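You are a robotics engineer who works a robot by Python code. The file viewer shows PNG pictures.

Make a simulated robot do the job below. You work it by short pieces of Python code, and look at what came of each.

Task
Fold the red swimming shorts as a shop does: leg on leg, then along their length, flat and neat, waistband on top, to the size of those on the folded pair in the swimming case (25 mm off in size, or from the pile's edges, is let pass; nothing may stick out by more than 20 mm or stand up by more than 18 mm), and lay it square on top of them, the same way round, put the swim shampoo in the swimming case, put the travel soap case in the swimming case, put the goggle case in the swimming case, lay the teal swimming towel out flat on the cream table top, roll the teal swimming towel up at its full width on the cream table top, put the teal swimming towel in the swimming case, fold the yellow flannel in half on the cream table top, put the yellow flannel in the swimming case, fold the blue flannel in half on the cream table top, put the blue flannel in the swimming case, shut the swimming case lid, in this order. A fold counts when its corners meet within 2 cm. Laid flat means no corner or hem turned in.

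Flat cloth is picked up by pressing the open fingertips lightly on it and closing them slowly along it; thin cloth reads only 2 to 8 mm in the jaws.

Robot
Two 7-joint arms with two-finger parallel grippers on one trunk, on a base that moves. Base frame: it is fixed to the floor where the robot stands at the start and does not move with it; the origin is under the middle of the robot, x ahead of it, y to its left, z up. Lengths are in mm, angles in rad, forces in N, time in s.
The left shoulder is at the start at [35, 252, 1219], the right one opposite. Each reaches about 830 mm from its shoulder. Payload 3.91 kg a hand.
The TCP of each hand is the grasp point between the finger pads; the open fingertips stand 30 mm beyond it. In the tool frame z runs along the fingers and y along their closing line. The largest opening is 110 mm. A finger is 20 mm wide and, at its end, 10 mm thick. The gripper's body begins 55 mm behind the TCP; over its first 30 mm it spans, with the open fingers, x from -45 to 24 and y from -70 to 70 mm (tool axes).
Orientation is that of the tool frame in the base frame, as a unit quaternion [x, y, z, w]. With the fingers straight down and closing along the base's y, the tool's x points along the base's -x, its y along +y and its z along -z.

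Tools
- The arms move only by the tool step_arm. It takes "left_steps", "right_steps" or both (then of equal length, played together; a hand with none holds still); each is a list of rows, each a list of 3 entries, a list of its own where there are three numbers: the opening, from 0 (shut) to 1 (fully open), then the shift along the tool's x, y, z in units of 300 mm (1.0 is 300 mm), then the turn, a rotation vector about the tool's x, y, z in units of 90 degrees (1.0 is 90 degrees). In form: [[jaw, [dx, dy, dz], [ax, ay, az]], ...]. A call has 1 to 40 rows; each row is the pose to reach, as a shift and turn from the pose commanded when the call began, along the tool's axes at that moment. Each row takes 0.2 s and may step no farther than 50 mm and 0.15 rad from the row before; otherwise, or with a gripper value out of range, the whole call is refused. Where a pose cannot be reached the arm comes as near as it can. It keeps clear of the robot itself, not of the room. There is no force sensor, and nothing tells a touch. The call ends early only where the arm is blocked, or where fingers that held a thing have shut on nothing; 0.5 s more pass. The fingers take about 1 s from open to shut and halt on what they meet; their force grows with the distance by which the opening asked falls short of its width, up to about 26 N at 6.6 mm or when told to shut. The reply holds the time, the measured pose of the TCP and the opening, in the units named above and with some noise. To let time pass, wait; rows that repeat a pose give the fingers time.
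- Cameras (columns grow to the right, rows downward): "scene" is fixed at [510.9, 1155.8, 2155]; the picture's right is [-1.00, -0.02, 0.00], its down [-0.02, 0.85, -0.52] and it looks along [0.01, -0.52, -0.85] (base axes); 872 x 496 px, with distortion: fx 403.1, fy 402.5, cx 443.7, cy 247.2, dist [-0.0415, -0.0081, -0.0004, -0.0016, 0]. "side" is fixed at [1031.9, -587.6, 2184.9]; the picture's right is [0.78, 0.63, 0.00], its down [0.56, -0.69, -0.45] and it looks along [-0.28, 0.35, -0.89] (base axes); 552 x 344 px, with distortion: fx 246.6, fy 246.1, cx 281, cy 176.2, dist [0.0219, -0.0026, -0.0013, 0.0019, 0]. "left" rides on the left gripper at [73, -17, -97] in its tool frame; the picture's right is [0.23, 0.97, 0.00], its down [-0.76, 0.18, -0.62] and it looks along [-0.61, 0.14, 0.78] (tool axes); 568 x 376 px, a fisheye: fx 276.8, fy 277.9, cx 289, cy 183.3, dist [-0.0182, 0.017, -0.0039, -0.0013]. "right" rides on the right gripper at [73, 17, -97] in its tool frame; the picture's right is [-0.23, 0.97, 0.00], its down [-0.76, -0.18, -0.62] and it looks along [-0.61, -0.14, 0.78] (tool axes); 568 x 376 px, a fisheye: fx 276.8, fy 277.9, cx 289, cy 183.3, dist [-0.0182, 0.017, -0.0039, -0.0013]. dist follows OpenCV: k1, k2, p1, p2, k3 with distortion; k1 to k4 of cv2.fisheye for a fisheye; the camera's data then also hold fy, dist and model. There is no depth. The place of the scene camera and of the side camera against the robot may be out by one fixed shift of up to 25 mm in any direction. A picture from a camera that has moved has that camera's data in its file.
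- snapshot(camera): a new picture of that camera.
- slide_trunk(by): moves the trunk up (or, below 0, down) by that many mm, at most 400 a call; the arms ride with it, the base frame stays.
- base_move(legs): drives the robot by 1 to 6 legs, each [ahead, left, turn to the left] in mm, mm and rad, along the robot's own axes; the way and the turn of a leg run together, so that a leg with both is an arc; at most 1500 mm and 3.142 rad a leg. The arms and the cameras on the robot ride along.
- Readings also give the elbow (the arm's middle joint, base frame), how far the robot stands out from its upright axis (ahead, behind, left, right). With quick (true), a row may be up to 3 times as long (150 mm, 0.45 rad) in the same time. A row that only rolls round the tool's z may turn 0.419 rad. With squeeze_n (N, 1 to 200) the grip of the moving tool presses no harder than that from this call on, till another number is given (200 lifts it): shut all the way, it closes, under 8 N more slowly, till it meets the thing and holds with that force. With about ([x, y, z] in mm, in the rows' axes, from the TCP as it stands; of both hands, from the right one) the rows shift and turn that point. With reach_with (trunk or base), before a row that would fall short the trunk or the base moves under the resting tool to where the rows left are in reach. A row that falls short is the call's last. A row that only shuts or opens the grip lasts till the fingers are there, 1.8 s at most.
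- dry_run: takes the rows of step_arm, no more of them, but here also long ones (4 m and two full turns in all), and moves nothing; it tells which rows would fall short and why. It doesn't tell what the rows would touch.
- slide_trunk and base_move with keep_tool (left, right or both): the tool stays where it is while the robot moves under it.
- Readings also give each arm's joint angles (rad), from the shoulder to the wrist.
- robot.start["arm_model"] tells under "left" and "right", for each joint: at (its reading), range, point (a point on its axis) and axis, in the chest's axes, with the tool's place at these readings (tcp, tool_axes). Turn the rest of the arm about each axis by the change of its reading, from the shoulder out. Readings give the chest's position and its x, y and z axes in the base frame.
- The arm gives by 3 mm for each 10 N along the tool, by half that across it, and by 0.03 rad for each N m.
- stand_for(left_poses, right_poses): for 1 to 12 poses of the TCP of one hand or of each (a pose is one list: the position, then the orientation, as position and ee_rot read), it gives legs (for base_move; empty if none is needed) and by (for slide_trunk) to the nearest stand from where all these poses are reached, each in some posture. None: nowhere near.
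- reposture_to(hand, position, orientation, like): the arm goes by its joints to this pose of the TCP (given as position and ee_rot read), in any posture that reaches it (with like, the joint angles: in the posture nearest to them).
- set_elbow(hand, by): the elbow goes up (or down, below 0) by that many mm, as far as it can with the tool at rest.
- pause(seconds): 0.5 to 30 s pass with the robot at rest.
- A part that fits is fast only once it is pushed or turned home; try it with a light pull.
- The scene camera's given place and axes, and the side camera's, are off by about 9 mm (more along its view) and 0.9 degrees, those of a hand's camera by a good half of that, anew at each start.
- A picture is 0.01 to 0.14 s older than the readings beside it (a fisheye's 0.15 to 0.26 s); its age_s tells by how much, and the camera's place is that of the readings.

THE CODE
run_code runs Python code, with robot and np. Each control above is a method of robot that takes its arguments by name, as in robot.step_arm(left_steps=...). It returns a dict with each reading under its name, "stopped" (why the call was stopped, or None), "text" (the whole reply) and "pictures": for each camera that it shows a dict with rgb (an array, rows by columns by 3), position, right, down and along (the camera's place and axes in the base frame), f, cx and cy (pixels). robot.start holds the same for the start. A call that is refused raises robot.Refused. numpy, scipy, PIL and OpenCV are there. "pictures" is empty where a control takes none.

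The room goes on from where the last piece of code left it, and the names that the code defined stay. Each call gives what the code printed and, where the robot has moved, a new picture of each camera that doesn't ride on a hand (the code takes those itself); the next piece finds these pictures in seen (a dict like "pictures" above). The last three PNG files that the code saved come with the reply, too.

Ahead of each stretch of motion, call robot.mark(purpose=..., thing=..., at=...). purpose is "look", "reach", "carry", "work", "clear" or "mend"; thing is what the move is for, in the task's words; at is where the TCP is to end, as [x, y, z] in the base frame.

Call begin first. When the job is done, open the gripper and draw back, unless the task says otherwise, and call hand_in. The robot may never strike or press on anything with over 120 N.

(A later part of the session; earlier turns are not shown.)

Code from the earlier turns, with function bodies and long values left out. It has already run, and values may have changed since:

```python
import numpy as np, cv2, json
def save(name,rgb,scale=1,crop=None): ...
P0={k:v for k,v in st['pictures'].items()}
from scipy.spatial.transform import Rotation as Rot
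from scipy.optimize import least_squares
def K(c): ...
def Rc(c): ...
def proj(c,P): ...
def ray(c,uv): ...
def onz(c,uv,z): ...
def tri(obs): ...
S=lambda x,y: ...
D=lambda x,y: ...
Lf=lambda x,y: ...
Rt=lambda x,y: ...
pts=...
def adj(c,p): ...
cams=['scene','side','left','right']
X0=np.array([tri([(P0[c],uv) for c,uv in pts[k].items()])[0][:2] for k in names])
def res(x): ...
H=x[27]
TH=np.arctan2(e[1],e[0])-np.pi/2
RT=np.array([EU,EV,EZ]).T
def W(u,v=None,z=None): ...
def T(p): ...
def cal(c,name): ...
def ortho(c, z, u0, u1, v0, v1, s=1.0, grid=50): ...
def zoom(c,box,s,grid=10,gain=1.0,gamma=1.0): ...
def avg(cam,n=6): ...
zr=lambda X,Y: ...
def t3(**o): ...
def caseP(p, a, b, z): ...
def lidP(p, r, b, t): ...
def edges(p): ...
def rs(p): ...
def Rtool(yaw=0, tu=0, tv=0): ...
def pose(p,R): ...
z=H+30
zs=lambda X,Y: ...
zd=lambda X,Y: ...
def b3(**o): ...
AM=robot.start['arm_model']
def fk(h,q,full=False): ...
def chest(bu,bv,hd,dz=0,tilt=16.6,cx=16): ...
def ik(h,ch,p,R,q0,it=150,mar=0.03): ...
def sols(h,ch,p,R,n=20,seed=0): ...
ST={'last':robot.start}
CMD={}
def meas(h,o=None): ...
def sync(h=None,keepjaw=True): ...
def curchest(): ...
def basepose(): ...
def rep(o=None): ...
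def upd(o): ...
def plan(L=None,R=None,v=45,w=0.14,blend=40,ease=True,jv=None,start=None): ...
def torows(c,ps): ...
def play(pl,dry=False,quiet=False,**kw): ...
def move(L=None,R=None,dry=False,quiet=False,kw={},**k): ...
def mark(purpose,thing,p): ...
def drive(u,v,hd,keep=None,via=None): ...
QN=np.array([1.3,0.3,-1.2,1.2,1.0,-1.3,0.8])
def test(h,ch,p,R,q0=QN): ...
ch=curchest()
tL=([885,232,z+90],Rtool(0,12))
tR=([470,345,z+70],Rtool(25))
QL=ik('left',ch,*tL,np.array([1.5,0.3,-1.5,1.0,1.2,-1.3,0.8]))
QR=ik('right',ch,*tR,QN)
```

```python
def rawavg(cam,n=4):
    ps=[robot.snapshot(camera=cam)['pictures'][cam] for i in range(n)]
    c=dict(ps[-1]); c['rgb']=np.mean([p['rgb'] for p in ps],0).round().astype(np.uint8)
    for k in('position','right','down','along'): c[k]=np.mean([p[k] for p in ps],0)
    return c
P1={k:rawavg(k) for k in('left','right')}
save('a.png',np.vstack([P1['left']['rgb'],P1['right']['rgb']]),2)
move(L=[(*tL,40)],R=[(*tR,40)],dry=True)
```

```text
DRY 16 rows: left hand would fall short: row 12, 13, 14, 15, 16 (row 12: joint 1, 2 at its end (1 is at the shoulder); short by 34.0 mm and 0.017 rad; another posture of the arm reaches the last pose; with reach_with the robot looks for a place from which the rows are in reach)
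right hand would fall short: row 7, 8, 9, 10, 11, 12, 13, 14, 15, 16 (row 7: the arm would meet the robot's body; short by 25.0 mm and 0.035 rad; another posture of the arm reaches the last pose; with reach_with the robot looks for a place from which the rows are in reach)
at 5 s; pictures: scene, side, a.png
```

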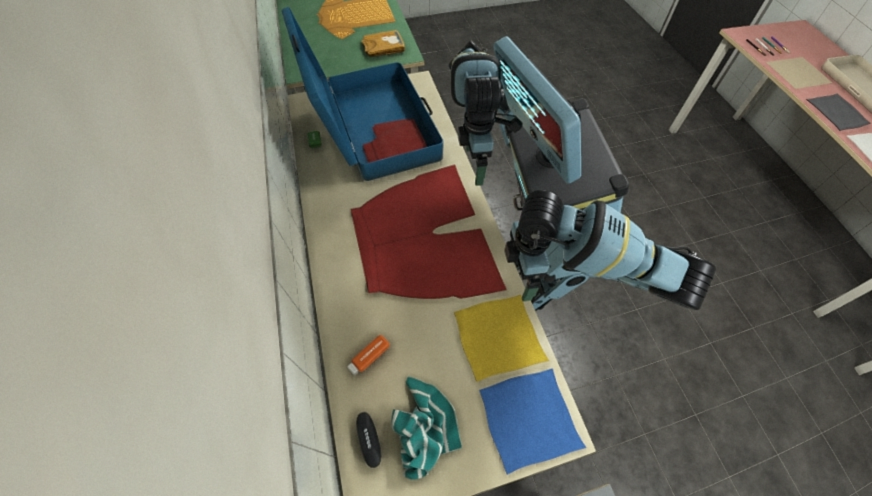

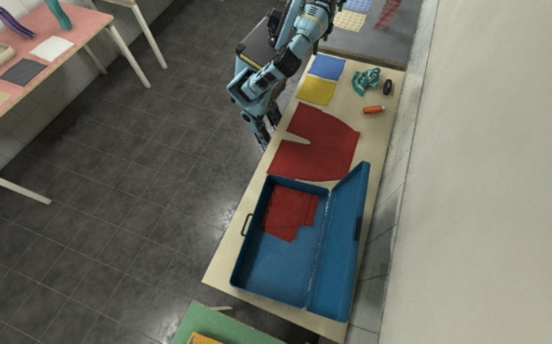

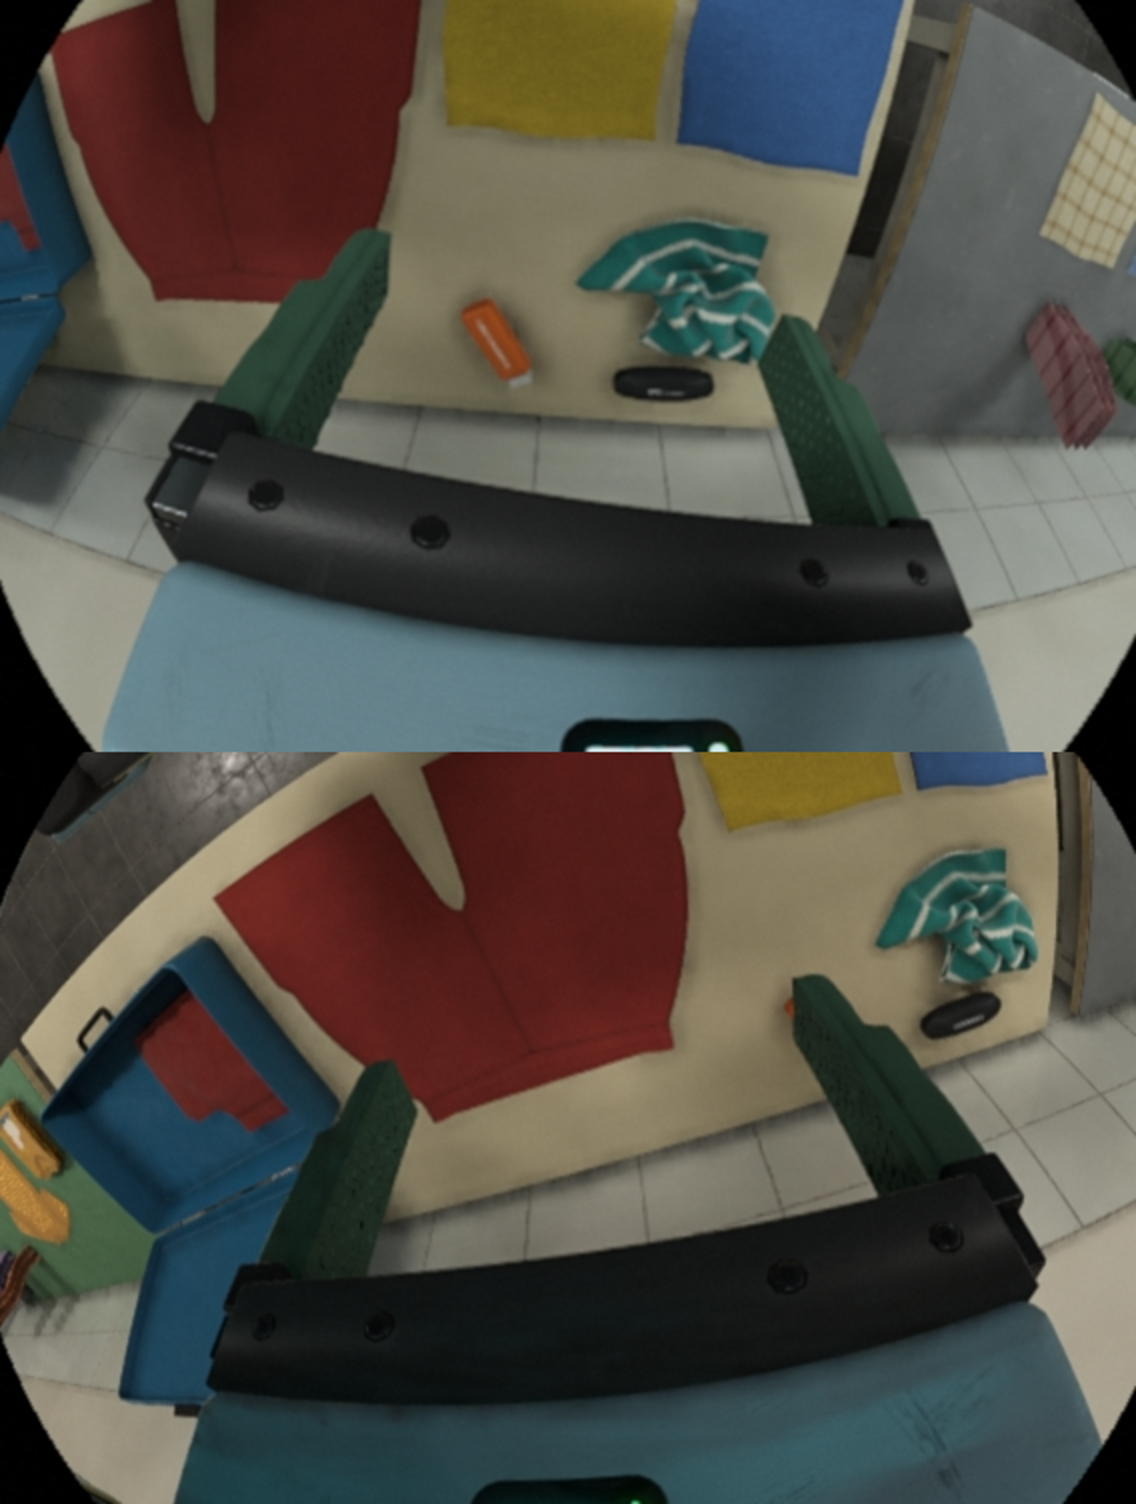

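```python
def repost(h,p,R,like=None):
    ps=pose(p,R);kw={} if like is None else dict(like=[float(x) for x in like])
    o=upd(robot.reposture_to(hand=h,position=ps[:3],orientation=ps[3:],**kw))
    if o['stopped']: print(o['text']);sync(h)
    else: CMD[h]=(np.array(p,float),R,CMD[h][2])
    rep();return o
mark('reach','red swimming shorts',tL[0])
repost('left',*tL,like=QL[0])
mark('reach','red swimming shorts',tR[0])
repost('right',*tR,like=QR[0])
P2={k:rawavg(k) for k in('left','right')}
save('a.png',np.vstack([P2['left']['rgb'],P2['right']['rgb']]),2)
```

```text
t 9.9 stopped: None base [259.4 246.   -7.6] chest z 1224.1
  left [885.  232.3 929.1] err [-0.   0.3  0.4] rot 0.4 jaw 110.0 q [ 1.59  0.16 -1.4   1.04  1.1  -1.42  1.01] elb [ 655.  475. 1133.]
  right [ 563.5  250.5 1393.6] err [-0.4 -0.3  0.2] rot 0.0 jaw 110.0 q [ 2.67  0.05 -1.39  1.35 -0.78  1.9  -1.63] elb [ 489.  -23. 1465.]
t 19.3 stopped: None base [259.4 246.   -7.6] chest z 1223.9
  left [884.9 231.6 928.9] err [-0.1 -0.4  0.2] rot 0.3 jaw 110.0 q [ 1.6   0.16 -1.42  1.03  1.11 -1.42  1.02] elb [ 655.  473. 1136.]
  right [470.2 344.6 908.8] err [ 0.2 -0.4  0.1] rot 0.1 jaw 110.0 q [ 1.3  -0.19 -1.62  1.9   1.05 -1.8   1.47] elb [ 545.   50. 1045.]
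at 19 s; pictures: scene, side, a.png
```

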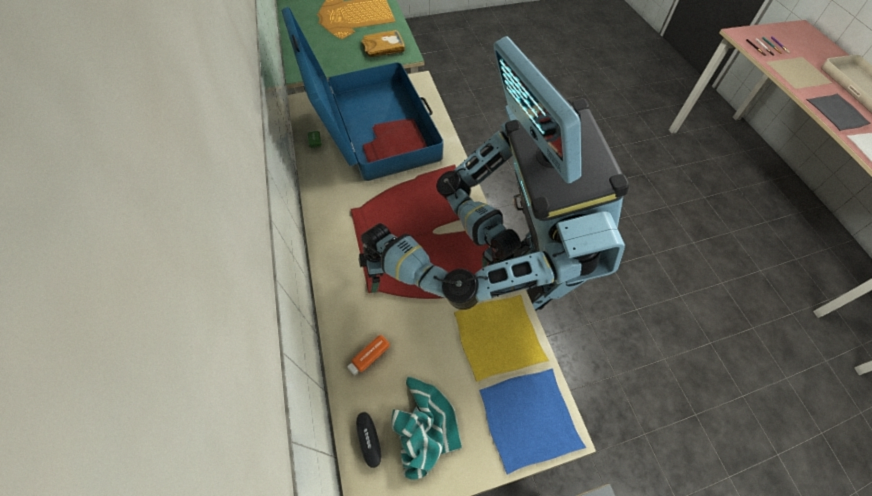

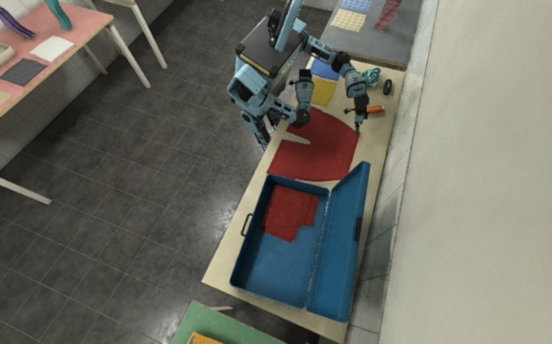

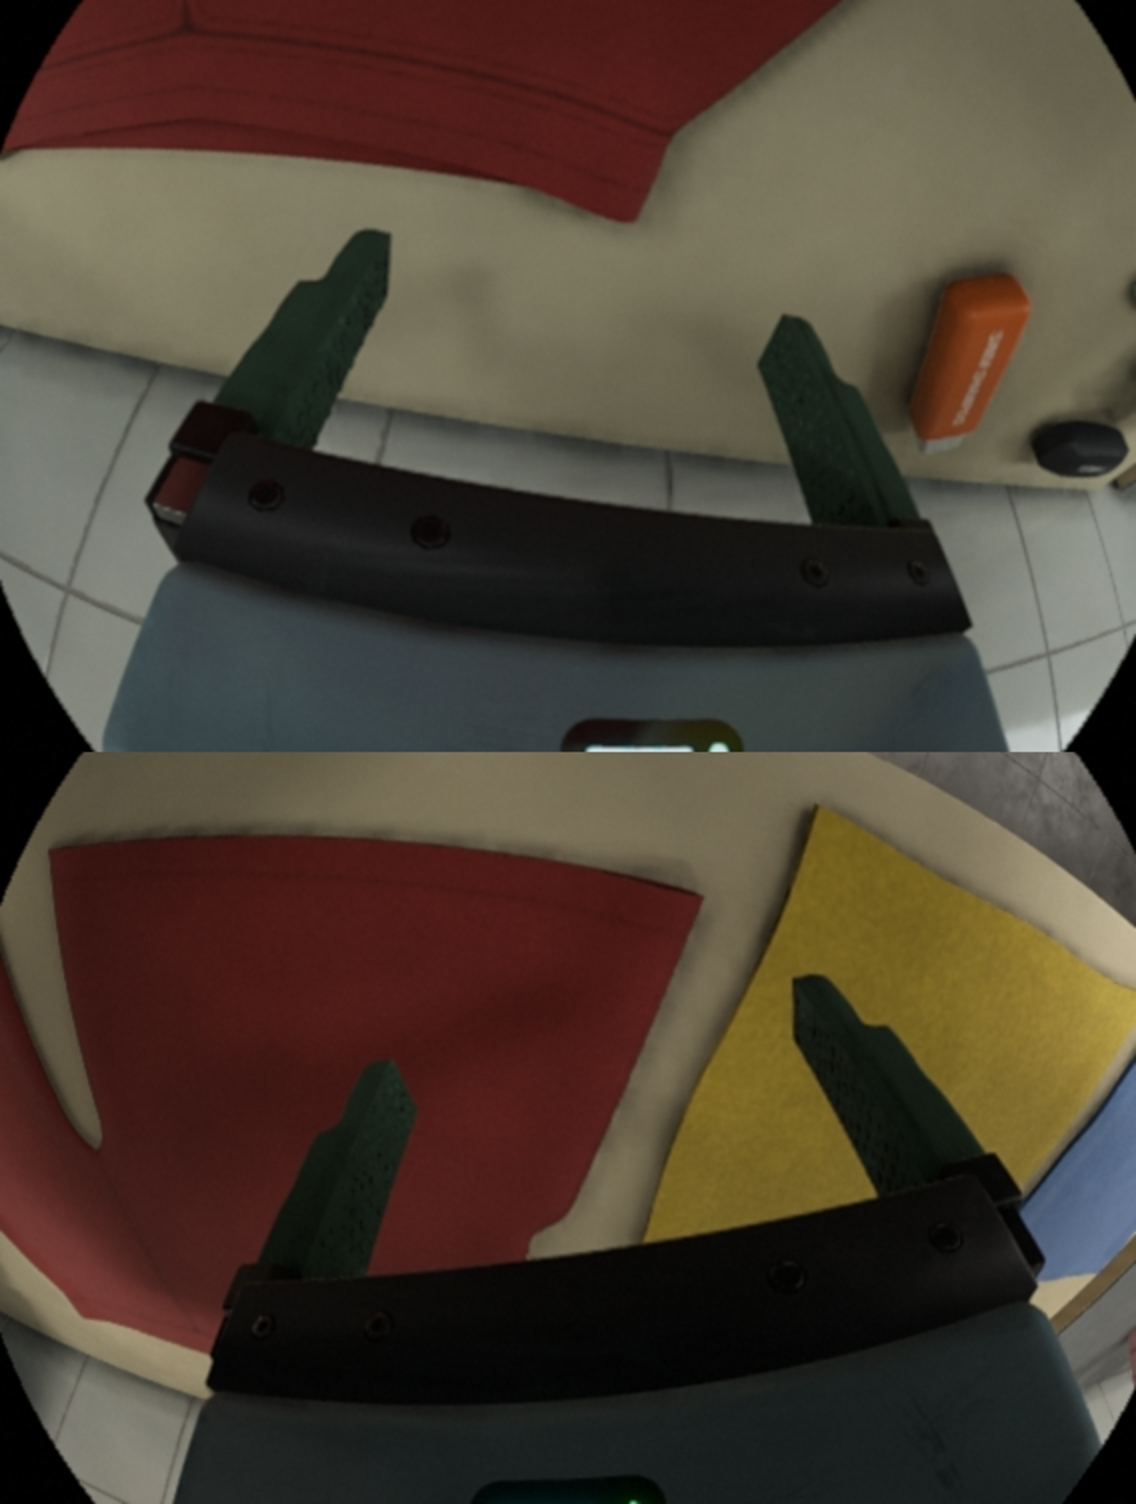

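```python
IM={'scene':P0['scene'],'side':P0['side'],'left':P0['left'],'right':P0['right'],'left1':P1['left'],'right1':P1['right'],'left2':P2['left'],'right2':P2['right']}
pts['crotch'].update(left1=Lf(207,124),right1=Rt(460,911),right2=Rt(98,1149))
pts['wR'].update(left1=Lf(157,301),right1=Rt(436,1122))
pts['wL'].update(right1=Rt(675,1048),left2=Lf(636,222))
pts['hemRo'].update(right1=Rt(214,899))
pts['hemRi'].update(right1=Rt(372,795))
pts['hemLi'].update(right1=Rt(422,768),right2=Rt(50,850))
pts['hemLo'].update(right2=Rt(704,897))
pts['y1'].update(right2=Rt(818,804))
pts['y3'].update(left1=Lf(655,139),right1=Rt(901,795))
pts['y4'].update(left1=Lf(446,126),right1=Rt(728,830))
pts['b3'].update(left1=Lf(859,176),right1=Rt(1046,778))
pts['b4'].update(left1=Lf(677,143),right1=Rt(917,788))
def mount(c,p):  # p in camera axes
    R=Rc(c);return adj(c,np.r_[R.T@p[:3],R.T@p[3:]])
names=list(pts)
tipobs={'left':[Lf(374,231),Lf(793,317)],'right':[Rt(380,1063),Rt(812,977)]}
def toolof(o,h): return np.array(o[h+'_position']),Rot.from_quat(o[h+'_ee_rot']).as_matrix()
def res(x):
    cp=x[:24].reshape(4,6); sh=x[24:27]; h=x[27]; hs=x[28]; ex=x[29:41].reshape(4,3); X=x[41:].reshape(-1,2); r=[]
    C={}
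    for k,c in IM.items():
        if k in('scene','side'): C[k]=adj(c,cp[cams.index(k)]+np.r_[sh,0,0,0])
        else:
            C[k]=mount(c,cp[2 if k[0]=='l' else 3])
            if k[-1]!='2': C[k]['position']=C[k]['position']+ex[0 if k[0]=='l' else 1]
            else: C[k]['position']=C[k]['position']+ex[2 if k[0]=='l' else 3]
    for k,xy in zip(names,X):
        zz=h if k[0]=='t' else (h+3 if k[0] in 'yb' else h+hs+(3 if k=='wL' else 0))
        for c,uv in pts[k].items(): r+=list((proj(C[c],[*xy,zz])[0]-uv)/0.6)
    for i in range(4):
        r+=list(cp[i,:3]/(6 if i<2 else 3))+list(cp[i,3:]/np.radians(.55 if i<2 else .3))
    r+=list(sh/12)+[(hs-5)/2]+list(ex[:2].ravel()/3)+list(ex[2:].ravel()/1.5)
    return np.array(r)
s=least_squares(res,np.r_[np.zeros(27),810,5,np.zeros(12),X0.ravel()],x_scale='jac',loss='soft_l1')
x=s.x;print(x[:24].reshape(4,6)*[1,1,1,57,57,57],x[24:29],x[29:41].reshape(4,3),s.cost,len(s.fun))
cov=np.linalg.inv(s.jac.T@s.jac);print(np.sqrt(np.diag(cov))[24:29])
for k,xy in zip(names,x[41:].reshape(-1,2)):print(k,T([*xy,0]))
CP={c:x[:24].reshape(4,6)[i]+np.r_[x[24:27]*(i<2),0,0,0] for i,c in enumerate(cams)}
def cal(c,name): return adj(c,CP[name]) if name in('scene','side') else mount(c,CP[name])
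for h in('left','right'):
    p,R=toolof(robot.start,h)
    for c in(P0[h],cal(P0[h],h)):
        print(h,[proj(c,p+R@[6,sg*60,30])[0] for sg in(-1,1)],tipobs[h])
save('a.png',zoom(P2['left'],(150,40,450,200),5,gamma=.6))
save('b.png',zoom(P2['right'],(150,10,450,200),5,gamma=.6))
```

```text
[[ 1.83 -4.51 -3.16  0.05  0.56  0.6 ]
 [-0.7   1.49  0.53  0.04  0.66  0.21]
 [-0.51  0.77 -0.7  -0.02 -0.21 -0.14]
 [-0.69 -1.14  0.4  -0.56  0.14  0.09]] [  4.53 -12.39 -13.82 813.11   5.51] [[-2.47  0.47  0.15]
 [-3.17 -0.43  2.91]
 [ 0.68 -0.01  0.35]
 [ 0.35  0.14 -0.88]] 40.435102850879474 200
[8.06 6.67 7.34 3.11 1.42]
hemRo [ 441.34 -253.69    0.  ]
hemRi [440.34  29.11   0.  ]
hemLi [440.76  98.75   0.  ]
hemLo [439.01 381.04   0.  ]
crotch [628.65  63.49   0.  ]
wL [919.61 257.56   0.  ]
wR [ 919.1  -132.58    0.  ]
y1 [394.06 411.35   0.  ]
y2 [396.   662.29   0.  ]
y3 [647.77 658.7    0.  ]
y4 [646.27 410.17   0.  ]
b1 [396.82 690.14   0.  ]
b2 [396.45 939.73   0.  ]
b3 [647.78 935.79   0.  ]
b4 [646.62 685.38   0.  ]
tFL [368.65 957.39   0.  ]
tFR [ 369.55 -944.03    0.  ]
left [array([179.53, 116.22]), array([392.07, 158.91])] [array([186.75, 115.25]), array([396.25, 158.25])]
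left [array([182.11, 114.73]), array([393.47, 157.86])] [array([186.75, 115.25]), array([396.25, 158.25])]
right [array([187.11, 157.23]), array([400.19, 113.58])] [array([189.75, 155.25]), array([405.75, 112.25])]
right [array([187.18, 156.69]), array([401.12, 112.88])] [array([189.75, 155.25]), array([405.75, 112.25])]
at 19 s; pictures: a.png, b.png
```

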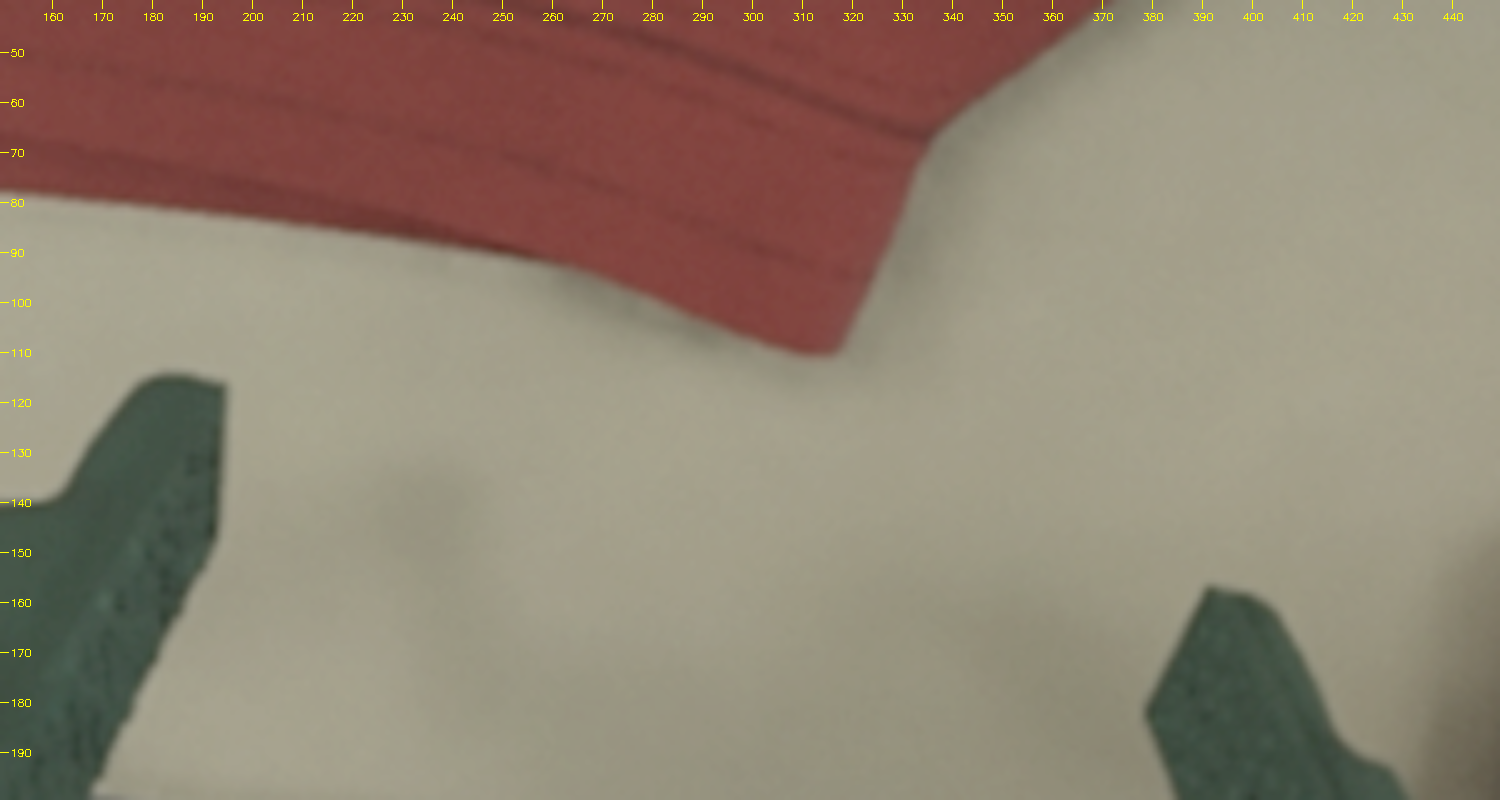

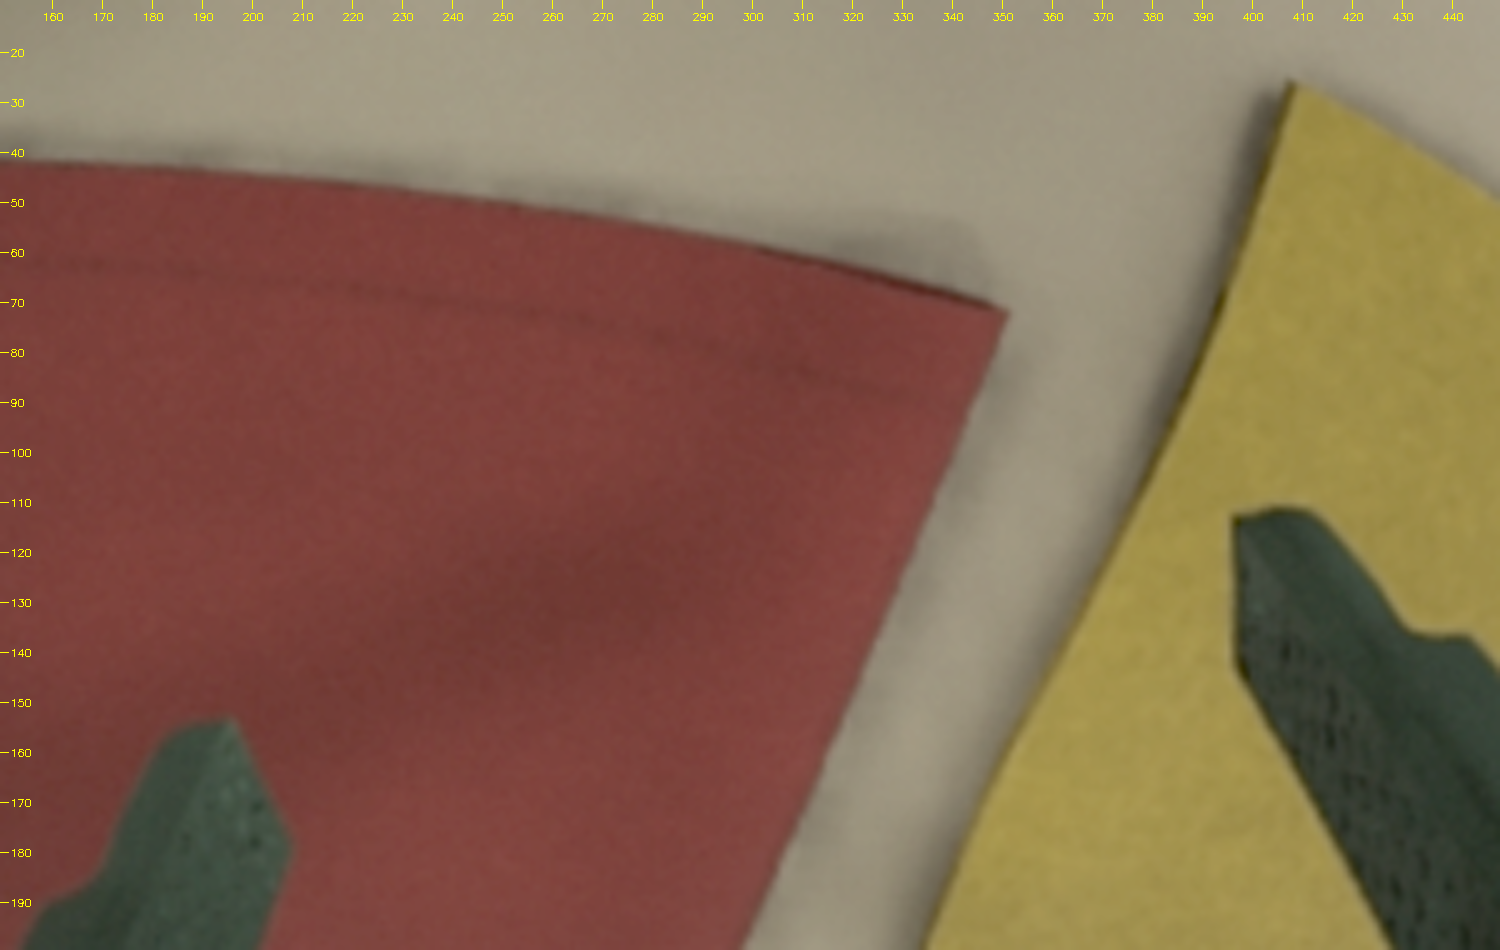

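```python
tipobs={'left':[((10,-55,30),(194.5,116)),((-10,-55,30),(192.7,147)),((10,55,30),(391.5,157)),((-10,55,30),(378.8,182))],
'right':[((10,-55,30),(195.5,153.5)),((-10,-55,30),(208,178)),((10,55,30),(396,112.5)),((-10,55,30),(396.5,142))]}
for h in('left','right'):
    p,R=toolof(robot.start,h)
    for q,uv in tipobs[h]: print(h,proj(P0[h],p+R@q)[0],proj(cal(P0[h],h),p+R@q)[0],uv)
res0=res
def res2(x):
    r=list(res0(x[:-2]));cp=x[:24].reshape(4,6)
    for i,h in((2,'left'),(3,'right')):
        p,R=toolof(robot.start,h);c=mount(P0[h],cp[i])
        for q,uv in tipobs[h]: r+=list((proj(c,p+R@(np.array(q)+[np.sign(q[0])*x[-2],np.sign(q[1])*x[-1],0]))[0]-uv)/0.7)
    return np.array(r+[x[-2]/1,x[-1]/1])
s=least_squares(res2,np.r_[x,0,0],x_scale='jac',loss='soft_l1')
x2=s.x;print(x2[:24].reshape(4,6)*[1,1,1,57,57,57],x2[24:29],x2[29:41].reshape(4,3),x2[-2:],s.cost,s.fun[-18:])
for k,xy in zip(names,x2[41:-2].reshape(-1,2)):print(k,T([*xy,0]))
```

```text
left [188.66 110.73] [191.26 109.28] (194.5, 116)
left [187.38 143.33] [189.79 141.79] (192.7, 147)
left [387.46 151.33] [388.91 150.29] (391.5, 157)
left [374.   178.77] [375.46 177.63] (378.8, 182)
right [191.75 149.56] [191.84 149.01] (195.5, 153.5)
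right [205.26 177.23] [205.47 176.63] (208, 178)
right [391.05 108.07] [392.01 107.37] (396, 112.5)
right [392.43 140.87] [393.22 140.13] (396.5, 142)
[[ 1.87 -5.   -3.43  0.04  0.55  0.55]
 [-0.88  1.57  0.61  0.02  0.7   0.17]
 [-2.33 -2.43 -0.9  -0.03 -0.24 -0.1 ]
 [-2.54 -2.95  0.39 -0.58  0.09  0.12]] [  3.86 -14.71 -15.49 811.84   5.54] [[-1.23  0.62  0.35]
 [-2.6  -0.87  2.49]
 [ 0.93  0.11  0.52]
 [-0.07  0.09 -1.15]] [-0.76  0.02] 43.203477569755925 [-0.37  0.63  0.21 -0.97  0.    0.03  0.1  -0.11  0.03 -0.41  0.13  0.92 -0.33 -0.52  0.12  0.26 -0.76  0.02]
hemRo [ 439.39 -255.55    0.  ]
hemRi [438.62  27.18   0.  ]
hemLi [439.16  96.78   0.  ]
hemLo [437.66 378.91   0.  ]
crotch [626.96  61.34   0.  ]
wL [917.73 254.97   0.  ]
wR [ 917.15 -134.96    0.  ]
y1 [392.78 409.25   0.  ]
y2 [394.85 660.07   0.  ]
y3 [646.52 656.23   0.  ]
y4 [644.82 407.88   0.  ]
b1 [395.67 687.91   0.  ]
b2 [395.54 937.35   0.  ]
b3 [646.77 933.19   0.  ]
b4 [645.41 682.9    0.  ]
tFL [367.78 955.03   0.  ]
tFR [ 367.03 -945.84    0.  ]
at 19 s; pictures: none, as the robot has not moved
```

```python
x=x2;H=812.0
CP={c:x[:24].reshape(4,6)[i]+np.r_[x[24:27]*(i<2),0,0,0] for i,c in enumerate(cams)}
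def tcp(tip,R): return np.array(tip,float)-30*T(R[:,2])
def ydir(R): return T(R[:,1])
def look(hs=('left','right'),name='a.png',s=2,gamma=.75):
    global LK
    LK={k:avg(k,2) for k in hs}
    im=np.vstack([(255*(LK[k]['rgb']/255.)**gamma).astype(np.uint8) for k in hs]);save(name,im,s)
RL=Rtool(0,8);RR=Rtool(25)
gL=np.array([898,235,H+2.5]);gR=np.array([461.7,356.5,H+1])
mark('reach','red swimming shorts',tcp(gL,RL))
wl=[(tcp(gL+[0,0,20],RL),RL,32),(tcp(gL,RL),)];wr=[(tcp(gR+[0,0,20],RR),RR,32),(tcp(gR,RR),)]
move(wl,wr,v=[30,8],blend=8,dry=True)
move(wl,wr,v=[30,8],blend=8)
look()
```

```text
DRY 8 rows: every row is in reach
t 21.0 stopped: None base [259.4 246.   -7.6] chest z 1224.3
  left [893.8 235.2 846.6] err [-0.   0.2  2.4] rot 0.3 jaw 32.0 q [ 1.49  0.03 -1.41  0.69  1.12 -1.28  0.83] elb [ 639.  432. 1103.]
  right [461.5 356.9 849.9] err [-0.2  0.4  6.9] rot 0.3 jaw 32.3 q [ 1.24 -0.21 -1.75  1.78  0.97 -1.67  1.45] elb [ 532.   58. 1029.]
at 21 s; pictures: scene, side, a.png
```

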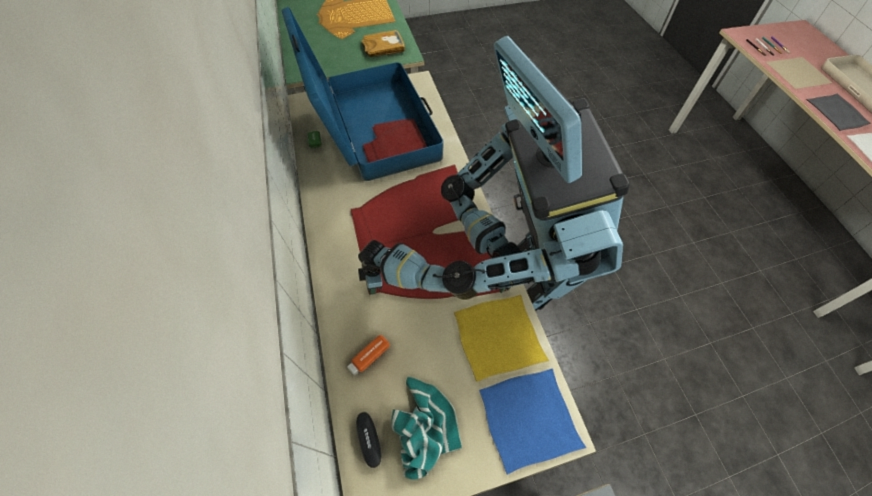

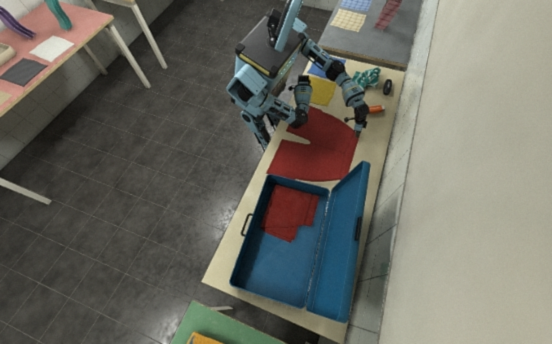

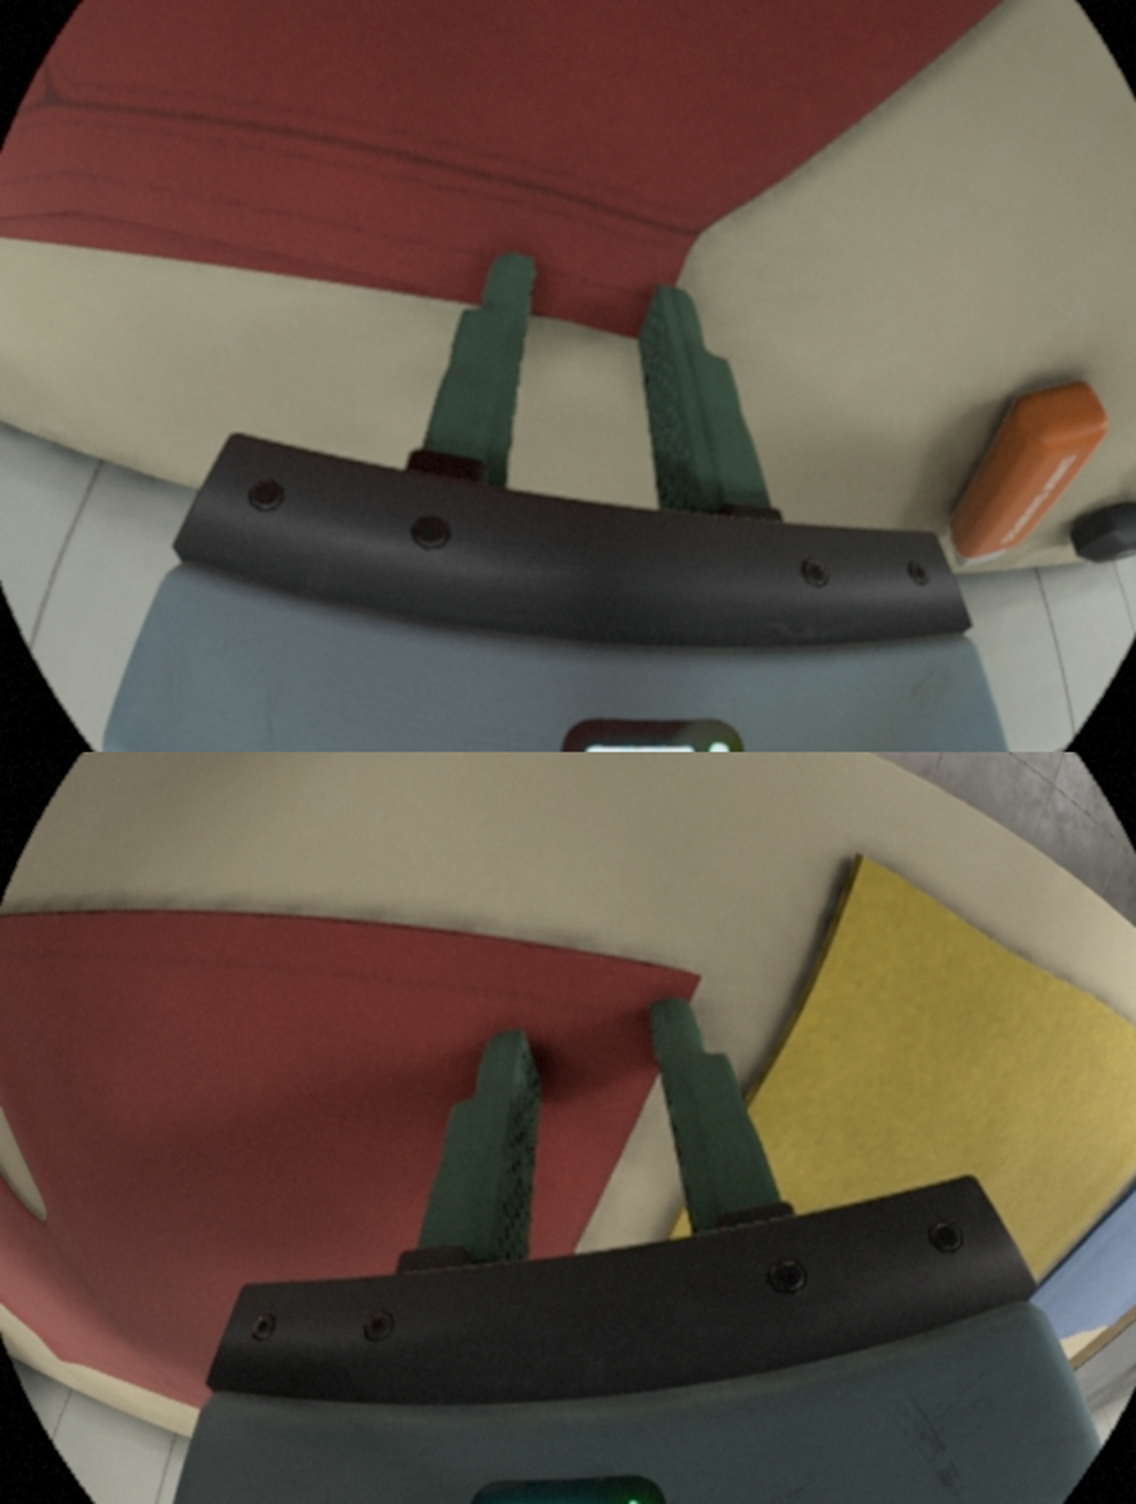

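```python
def pinch(dirs,j0=None,step=5,dz={},end=5,hold=2):
    # dirs: hand -> +1/-1/0: TCP drifts along tool y so that one finger stays put
    pl={}
    j0=j0 or max(CMD[h][2] for h in dirs);n=int(np.ceil((j0-end)/step))
    for h,sg in dirs.items():
        p,R,j=CMD[h];p=p+[0,0,dz.get(h,0)];y=ydir(R).copy();y[2]=0;y/=np.linalg.norm(y);rows=[]
        if dz: rows.append((p,R,j))
        for i in range(1,n+1):
            jj=j+(end-j)*i/n;rows.append((p+y*sg*(j-jj)/2,R,jj if i<n else 0))
        rows+=[rows[-1]]*hold;pl[h]=rows
    return play(pl)
mark('reach','red swimming shorts',CMD['left'][0]+[0,-13,0])
pinch({'left':-1,'right':-1},dz={'right':4.3})
look()
```

```text
t 22.9 stopped: None base [259.3 246.   -7.6] chest z 1224.0
  left [893.7 222.  846.8] err [-0.2  0.5  2.6] rot 0.4 jaw 8.3 q [ 1.5  -0.04 -1.4   0.6   1.12 -1.28  0.8 ] elb [ 636.  411. 1105.]
  right [466.6 346.1 850.6] err [-0.8  1.8  3.3] rot 0.3 jaw 3.8 q [ 1.25 -0.17 -1.74  1.81  0.97 -1.66  1.44] elb [ 535.   45. 1029.]
at 23 s; pictures: scene, side, a.png
```

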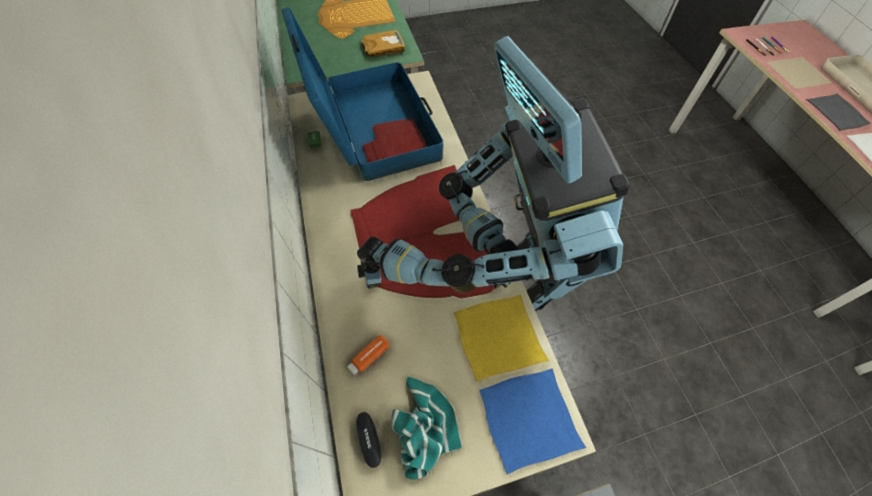

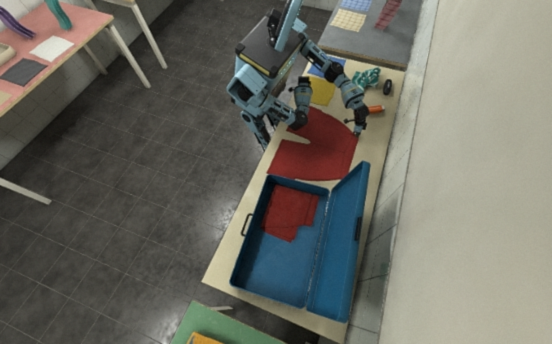

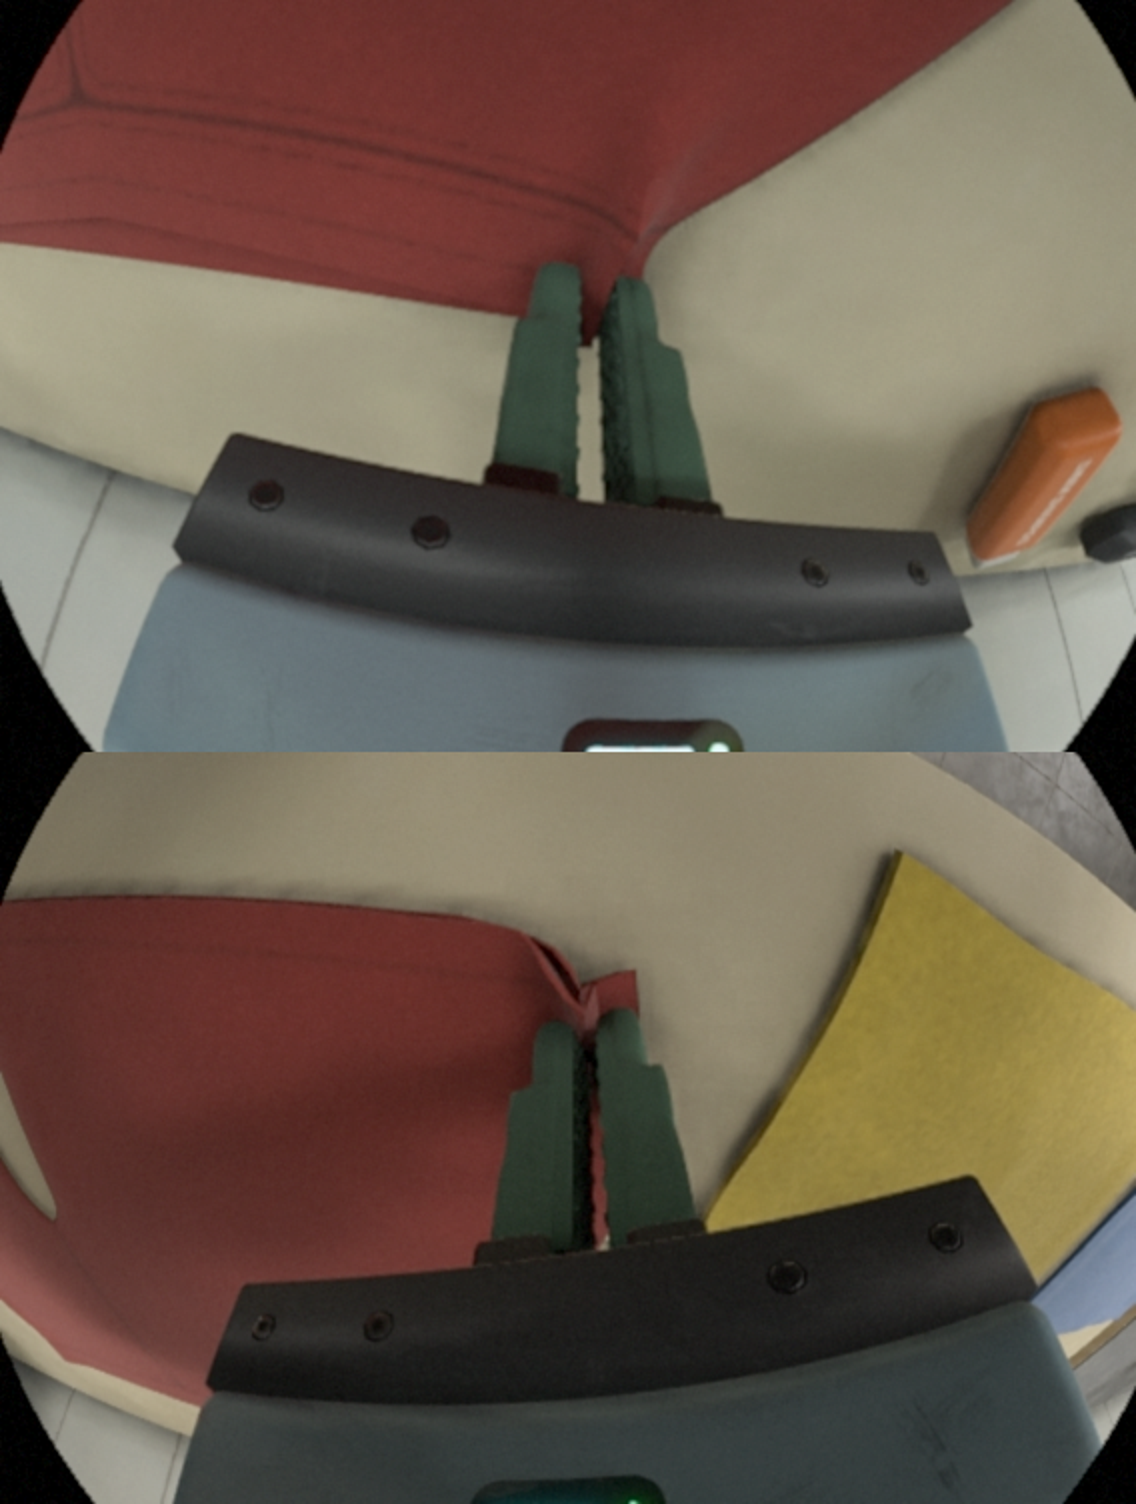

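```python
HL,HR=815.,818.   # table height as each hand tells it
def wp(tip,R,j=None): return (tcp(tip,R),R,j)
wl=[wp([898,218,HL+25],Rtool(0,8)),wp([896,207,HL+55],Rtool(0,12)),wp([893,193,HL+80],Rtool(0,16))]
wr=[wp([468,336,HR+45],Rtool(22)),wp([476,280,HR+125],Rtool(12,-5)),wp([482,200,HR+165],Rtool(0,-10))]
o=move(wl,wr,v=25,dry=True)
if 'every row' in o['text']:
    mark('work','red swimming shorts',wl[-1][0])
    move(wl,wr,v=25)
    look()
```

```text
DRY 11 rows: every row is in reach
t 25.5 stopped: None base [259.4 246.1  -7.6] chest z 1224.2
  left [884.8 192.6 923.8] err [ 0.1 -0.4 -0. ] rot 0.1 jaw 8.1 q [ 1.6   0.06 -1.45  0.96  1.05 -1.36  1.07] elb [ 651.  440. 1135.]
  right [ 487.2  199.6 1012.8] err [ 0.  -0.4  0.3] rot 0.3 jaw 3.6 q [ 1.64  0.24 -1.46  2.26  1.6  -1.71  1.89] elb [ 577.  -98. 1148.]
at 26 s; pictures: scene, side, a.png
```

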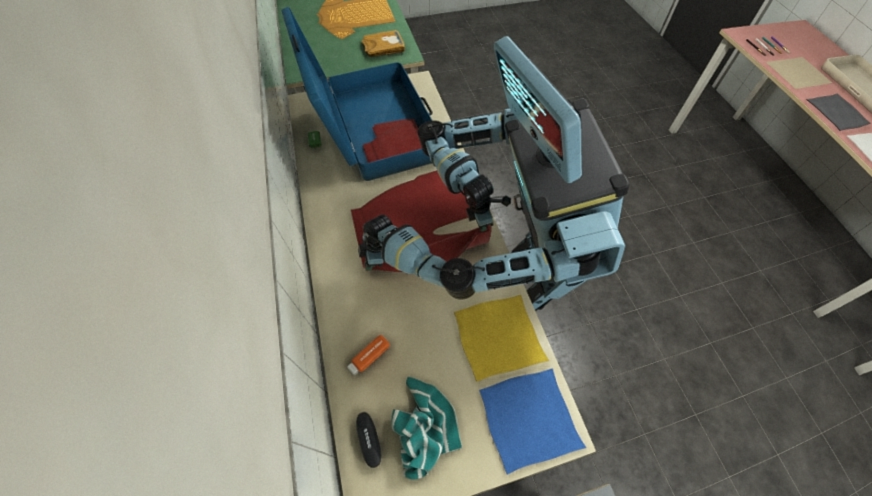

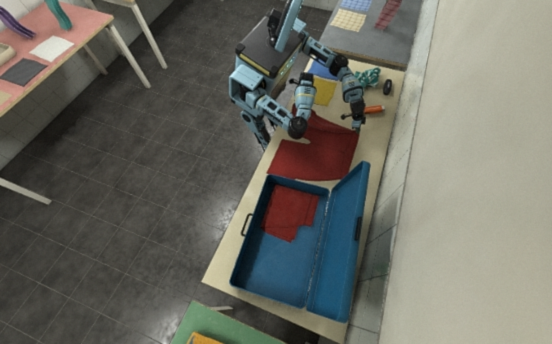

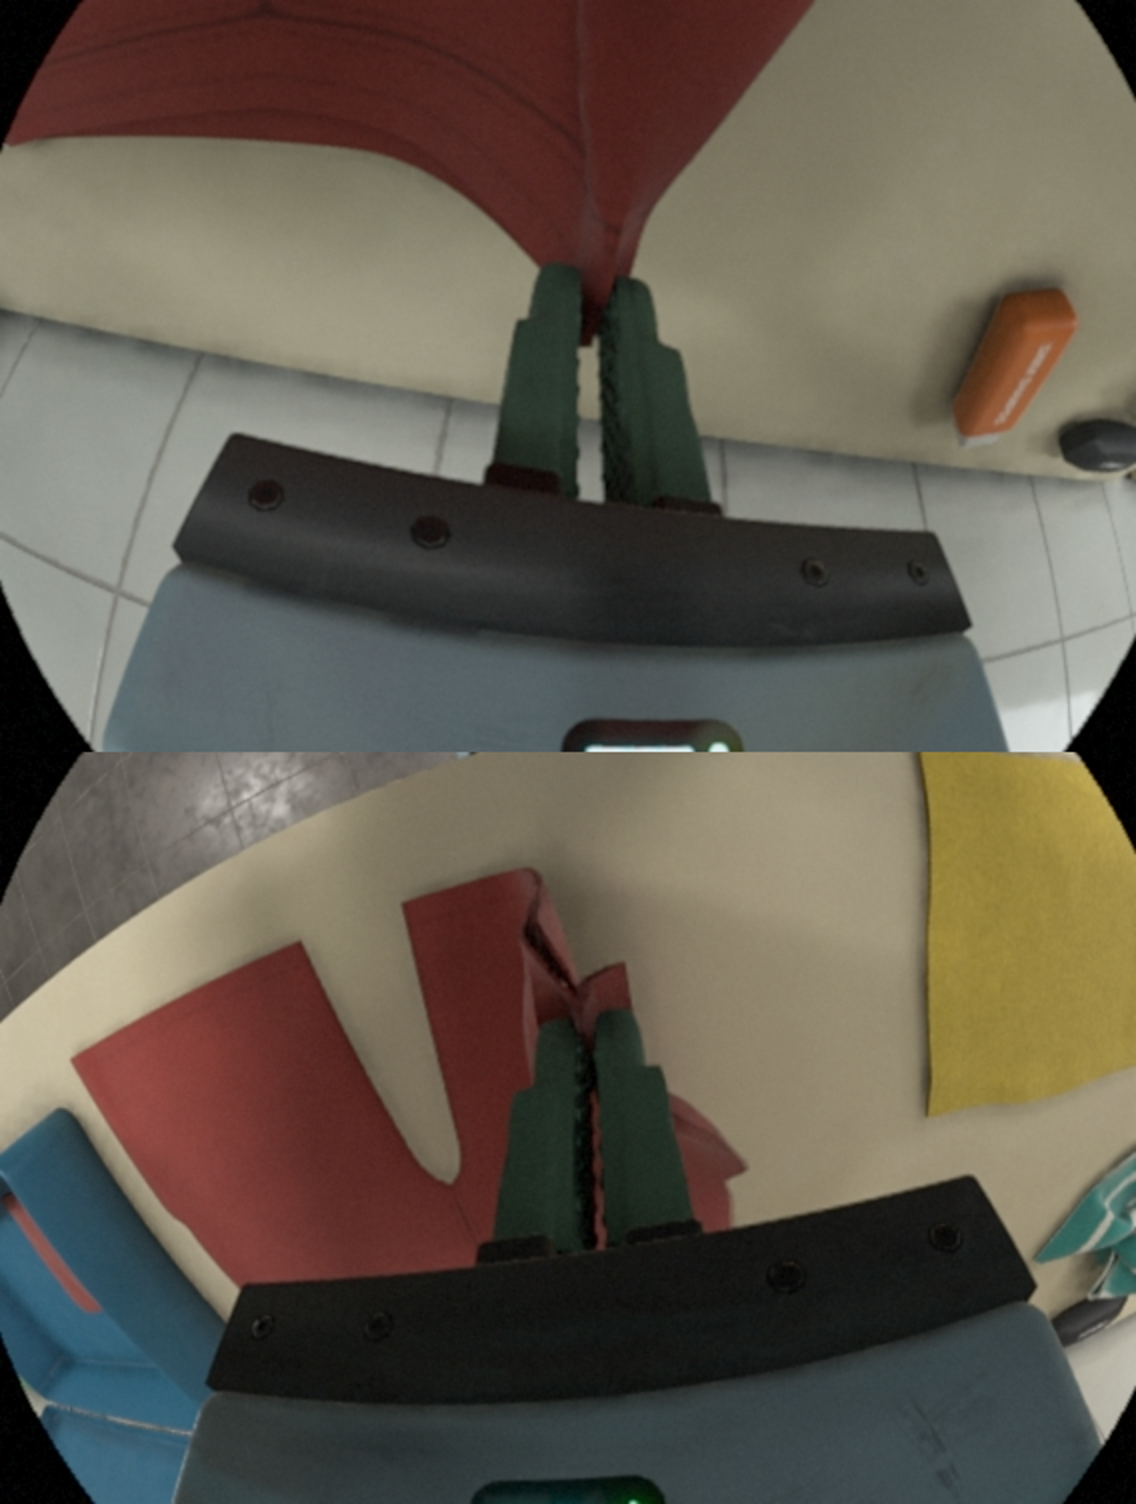

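```python
def fixed(n=4):
    global FX
    FX={k:avg(k,n) for k in('scene','side')};return FX
fixed()
save('a.png',zoom(FX['scene'],(340,150,520,310),7,grid=20,gamma=.65))
save('b.png',zoom(FX['side'],(255,85,385,190),9,grid=20,gamma=.65))
```

```text
at 27 s; pictures: a.png, b.png
```

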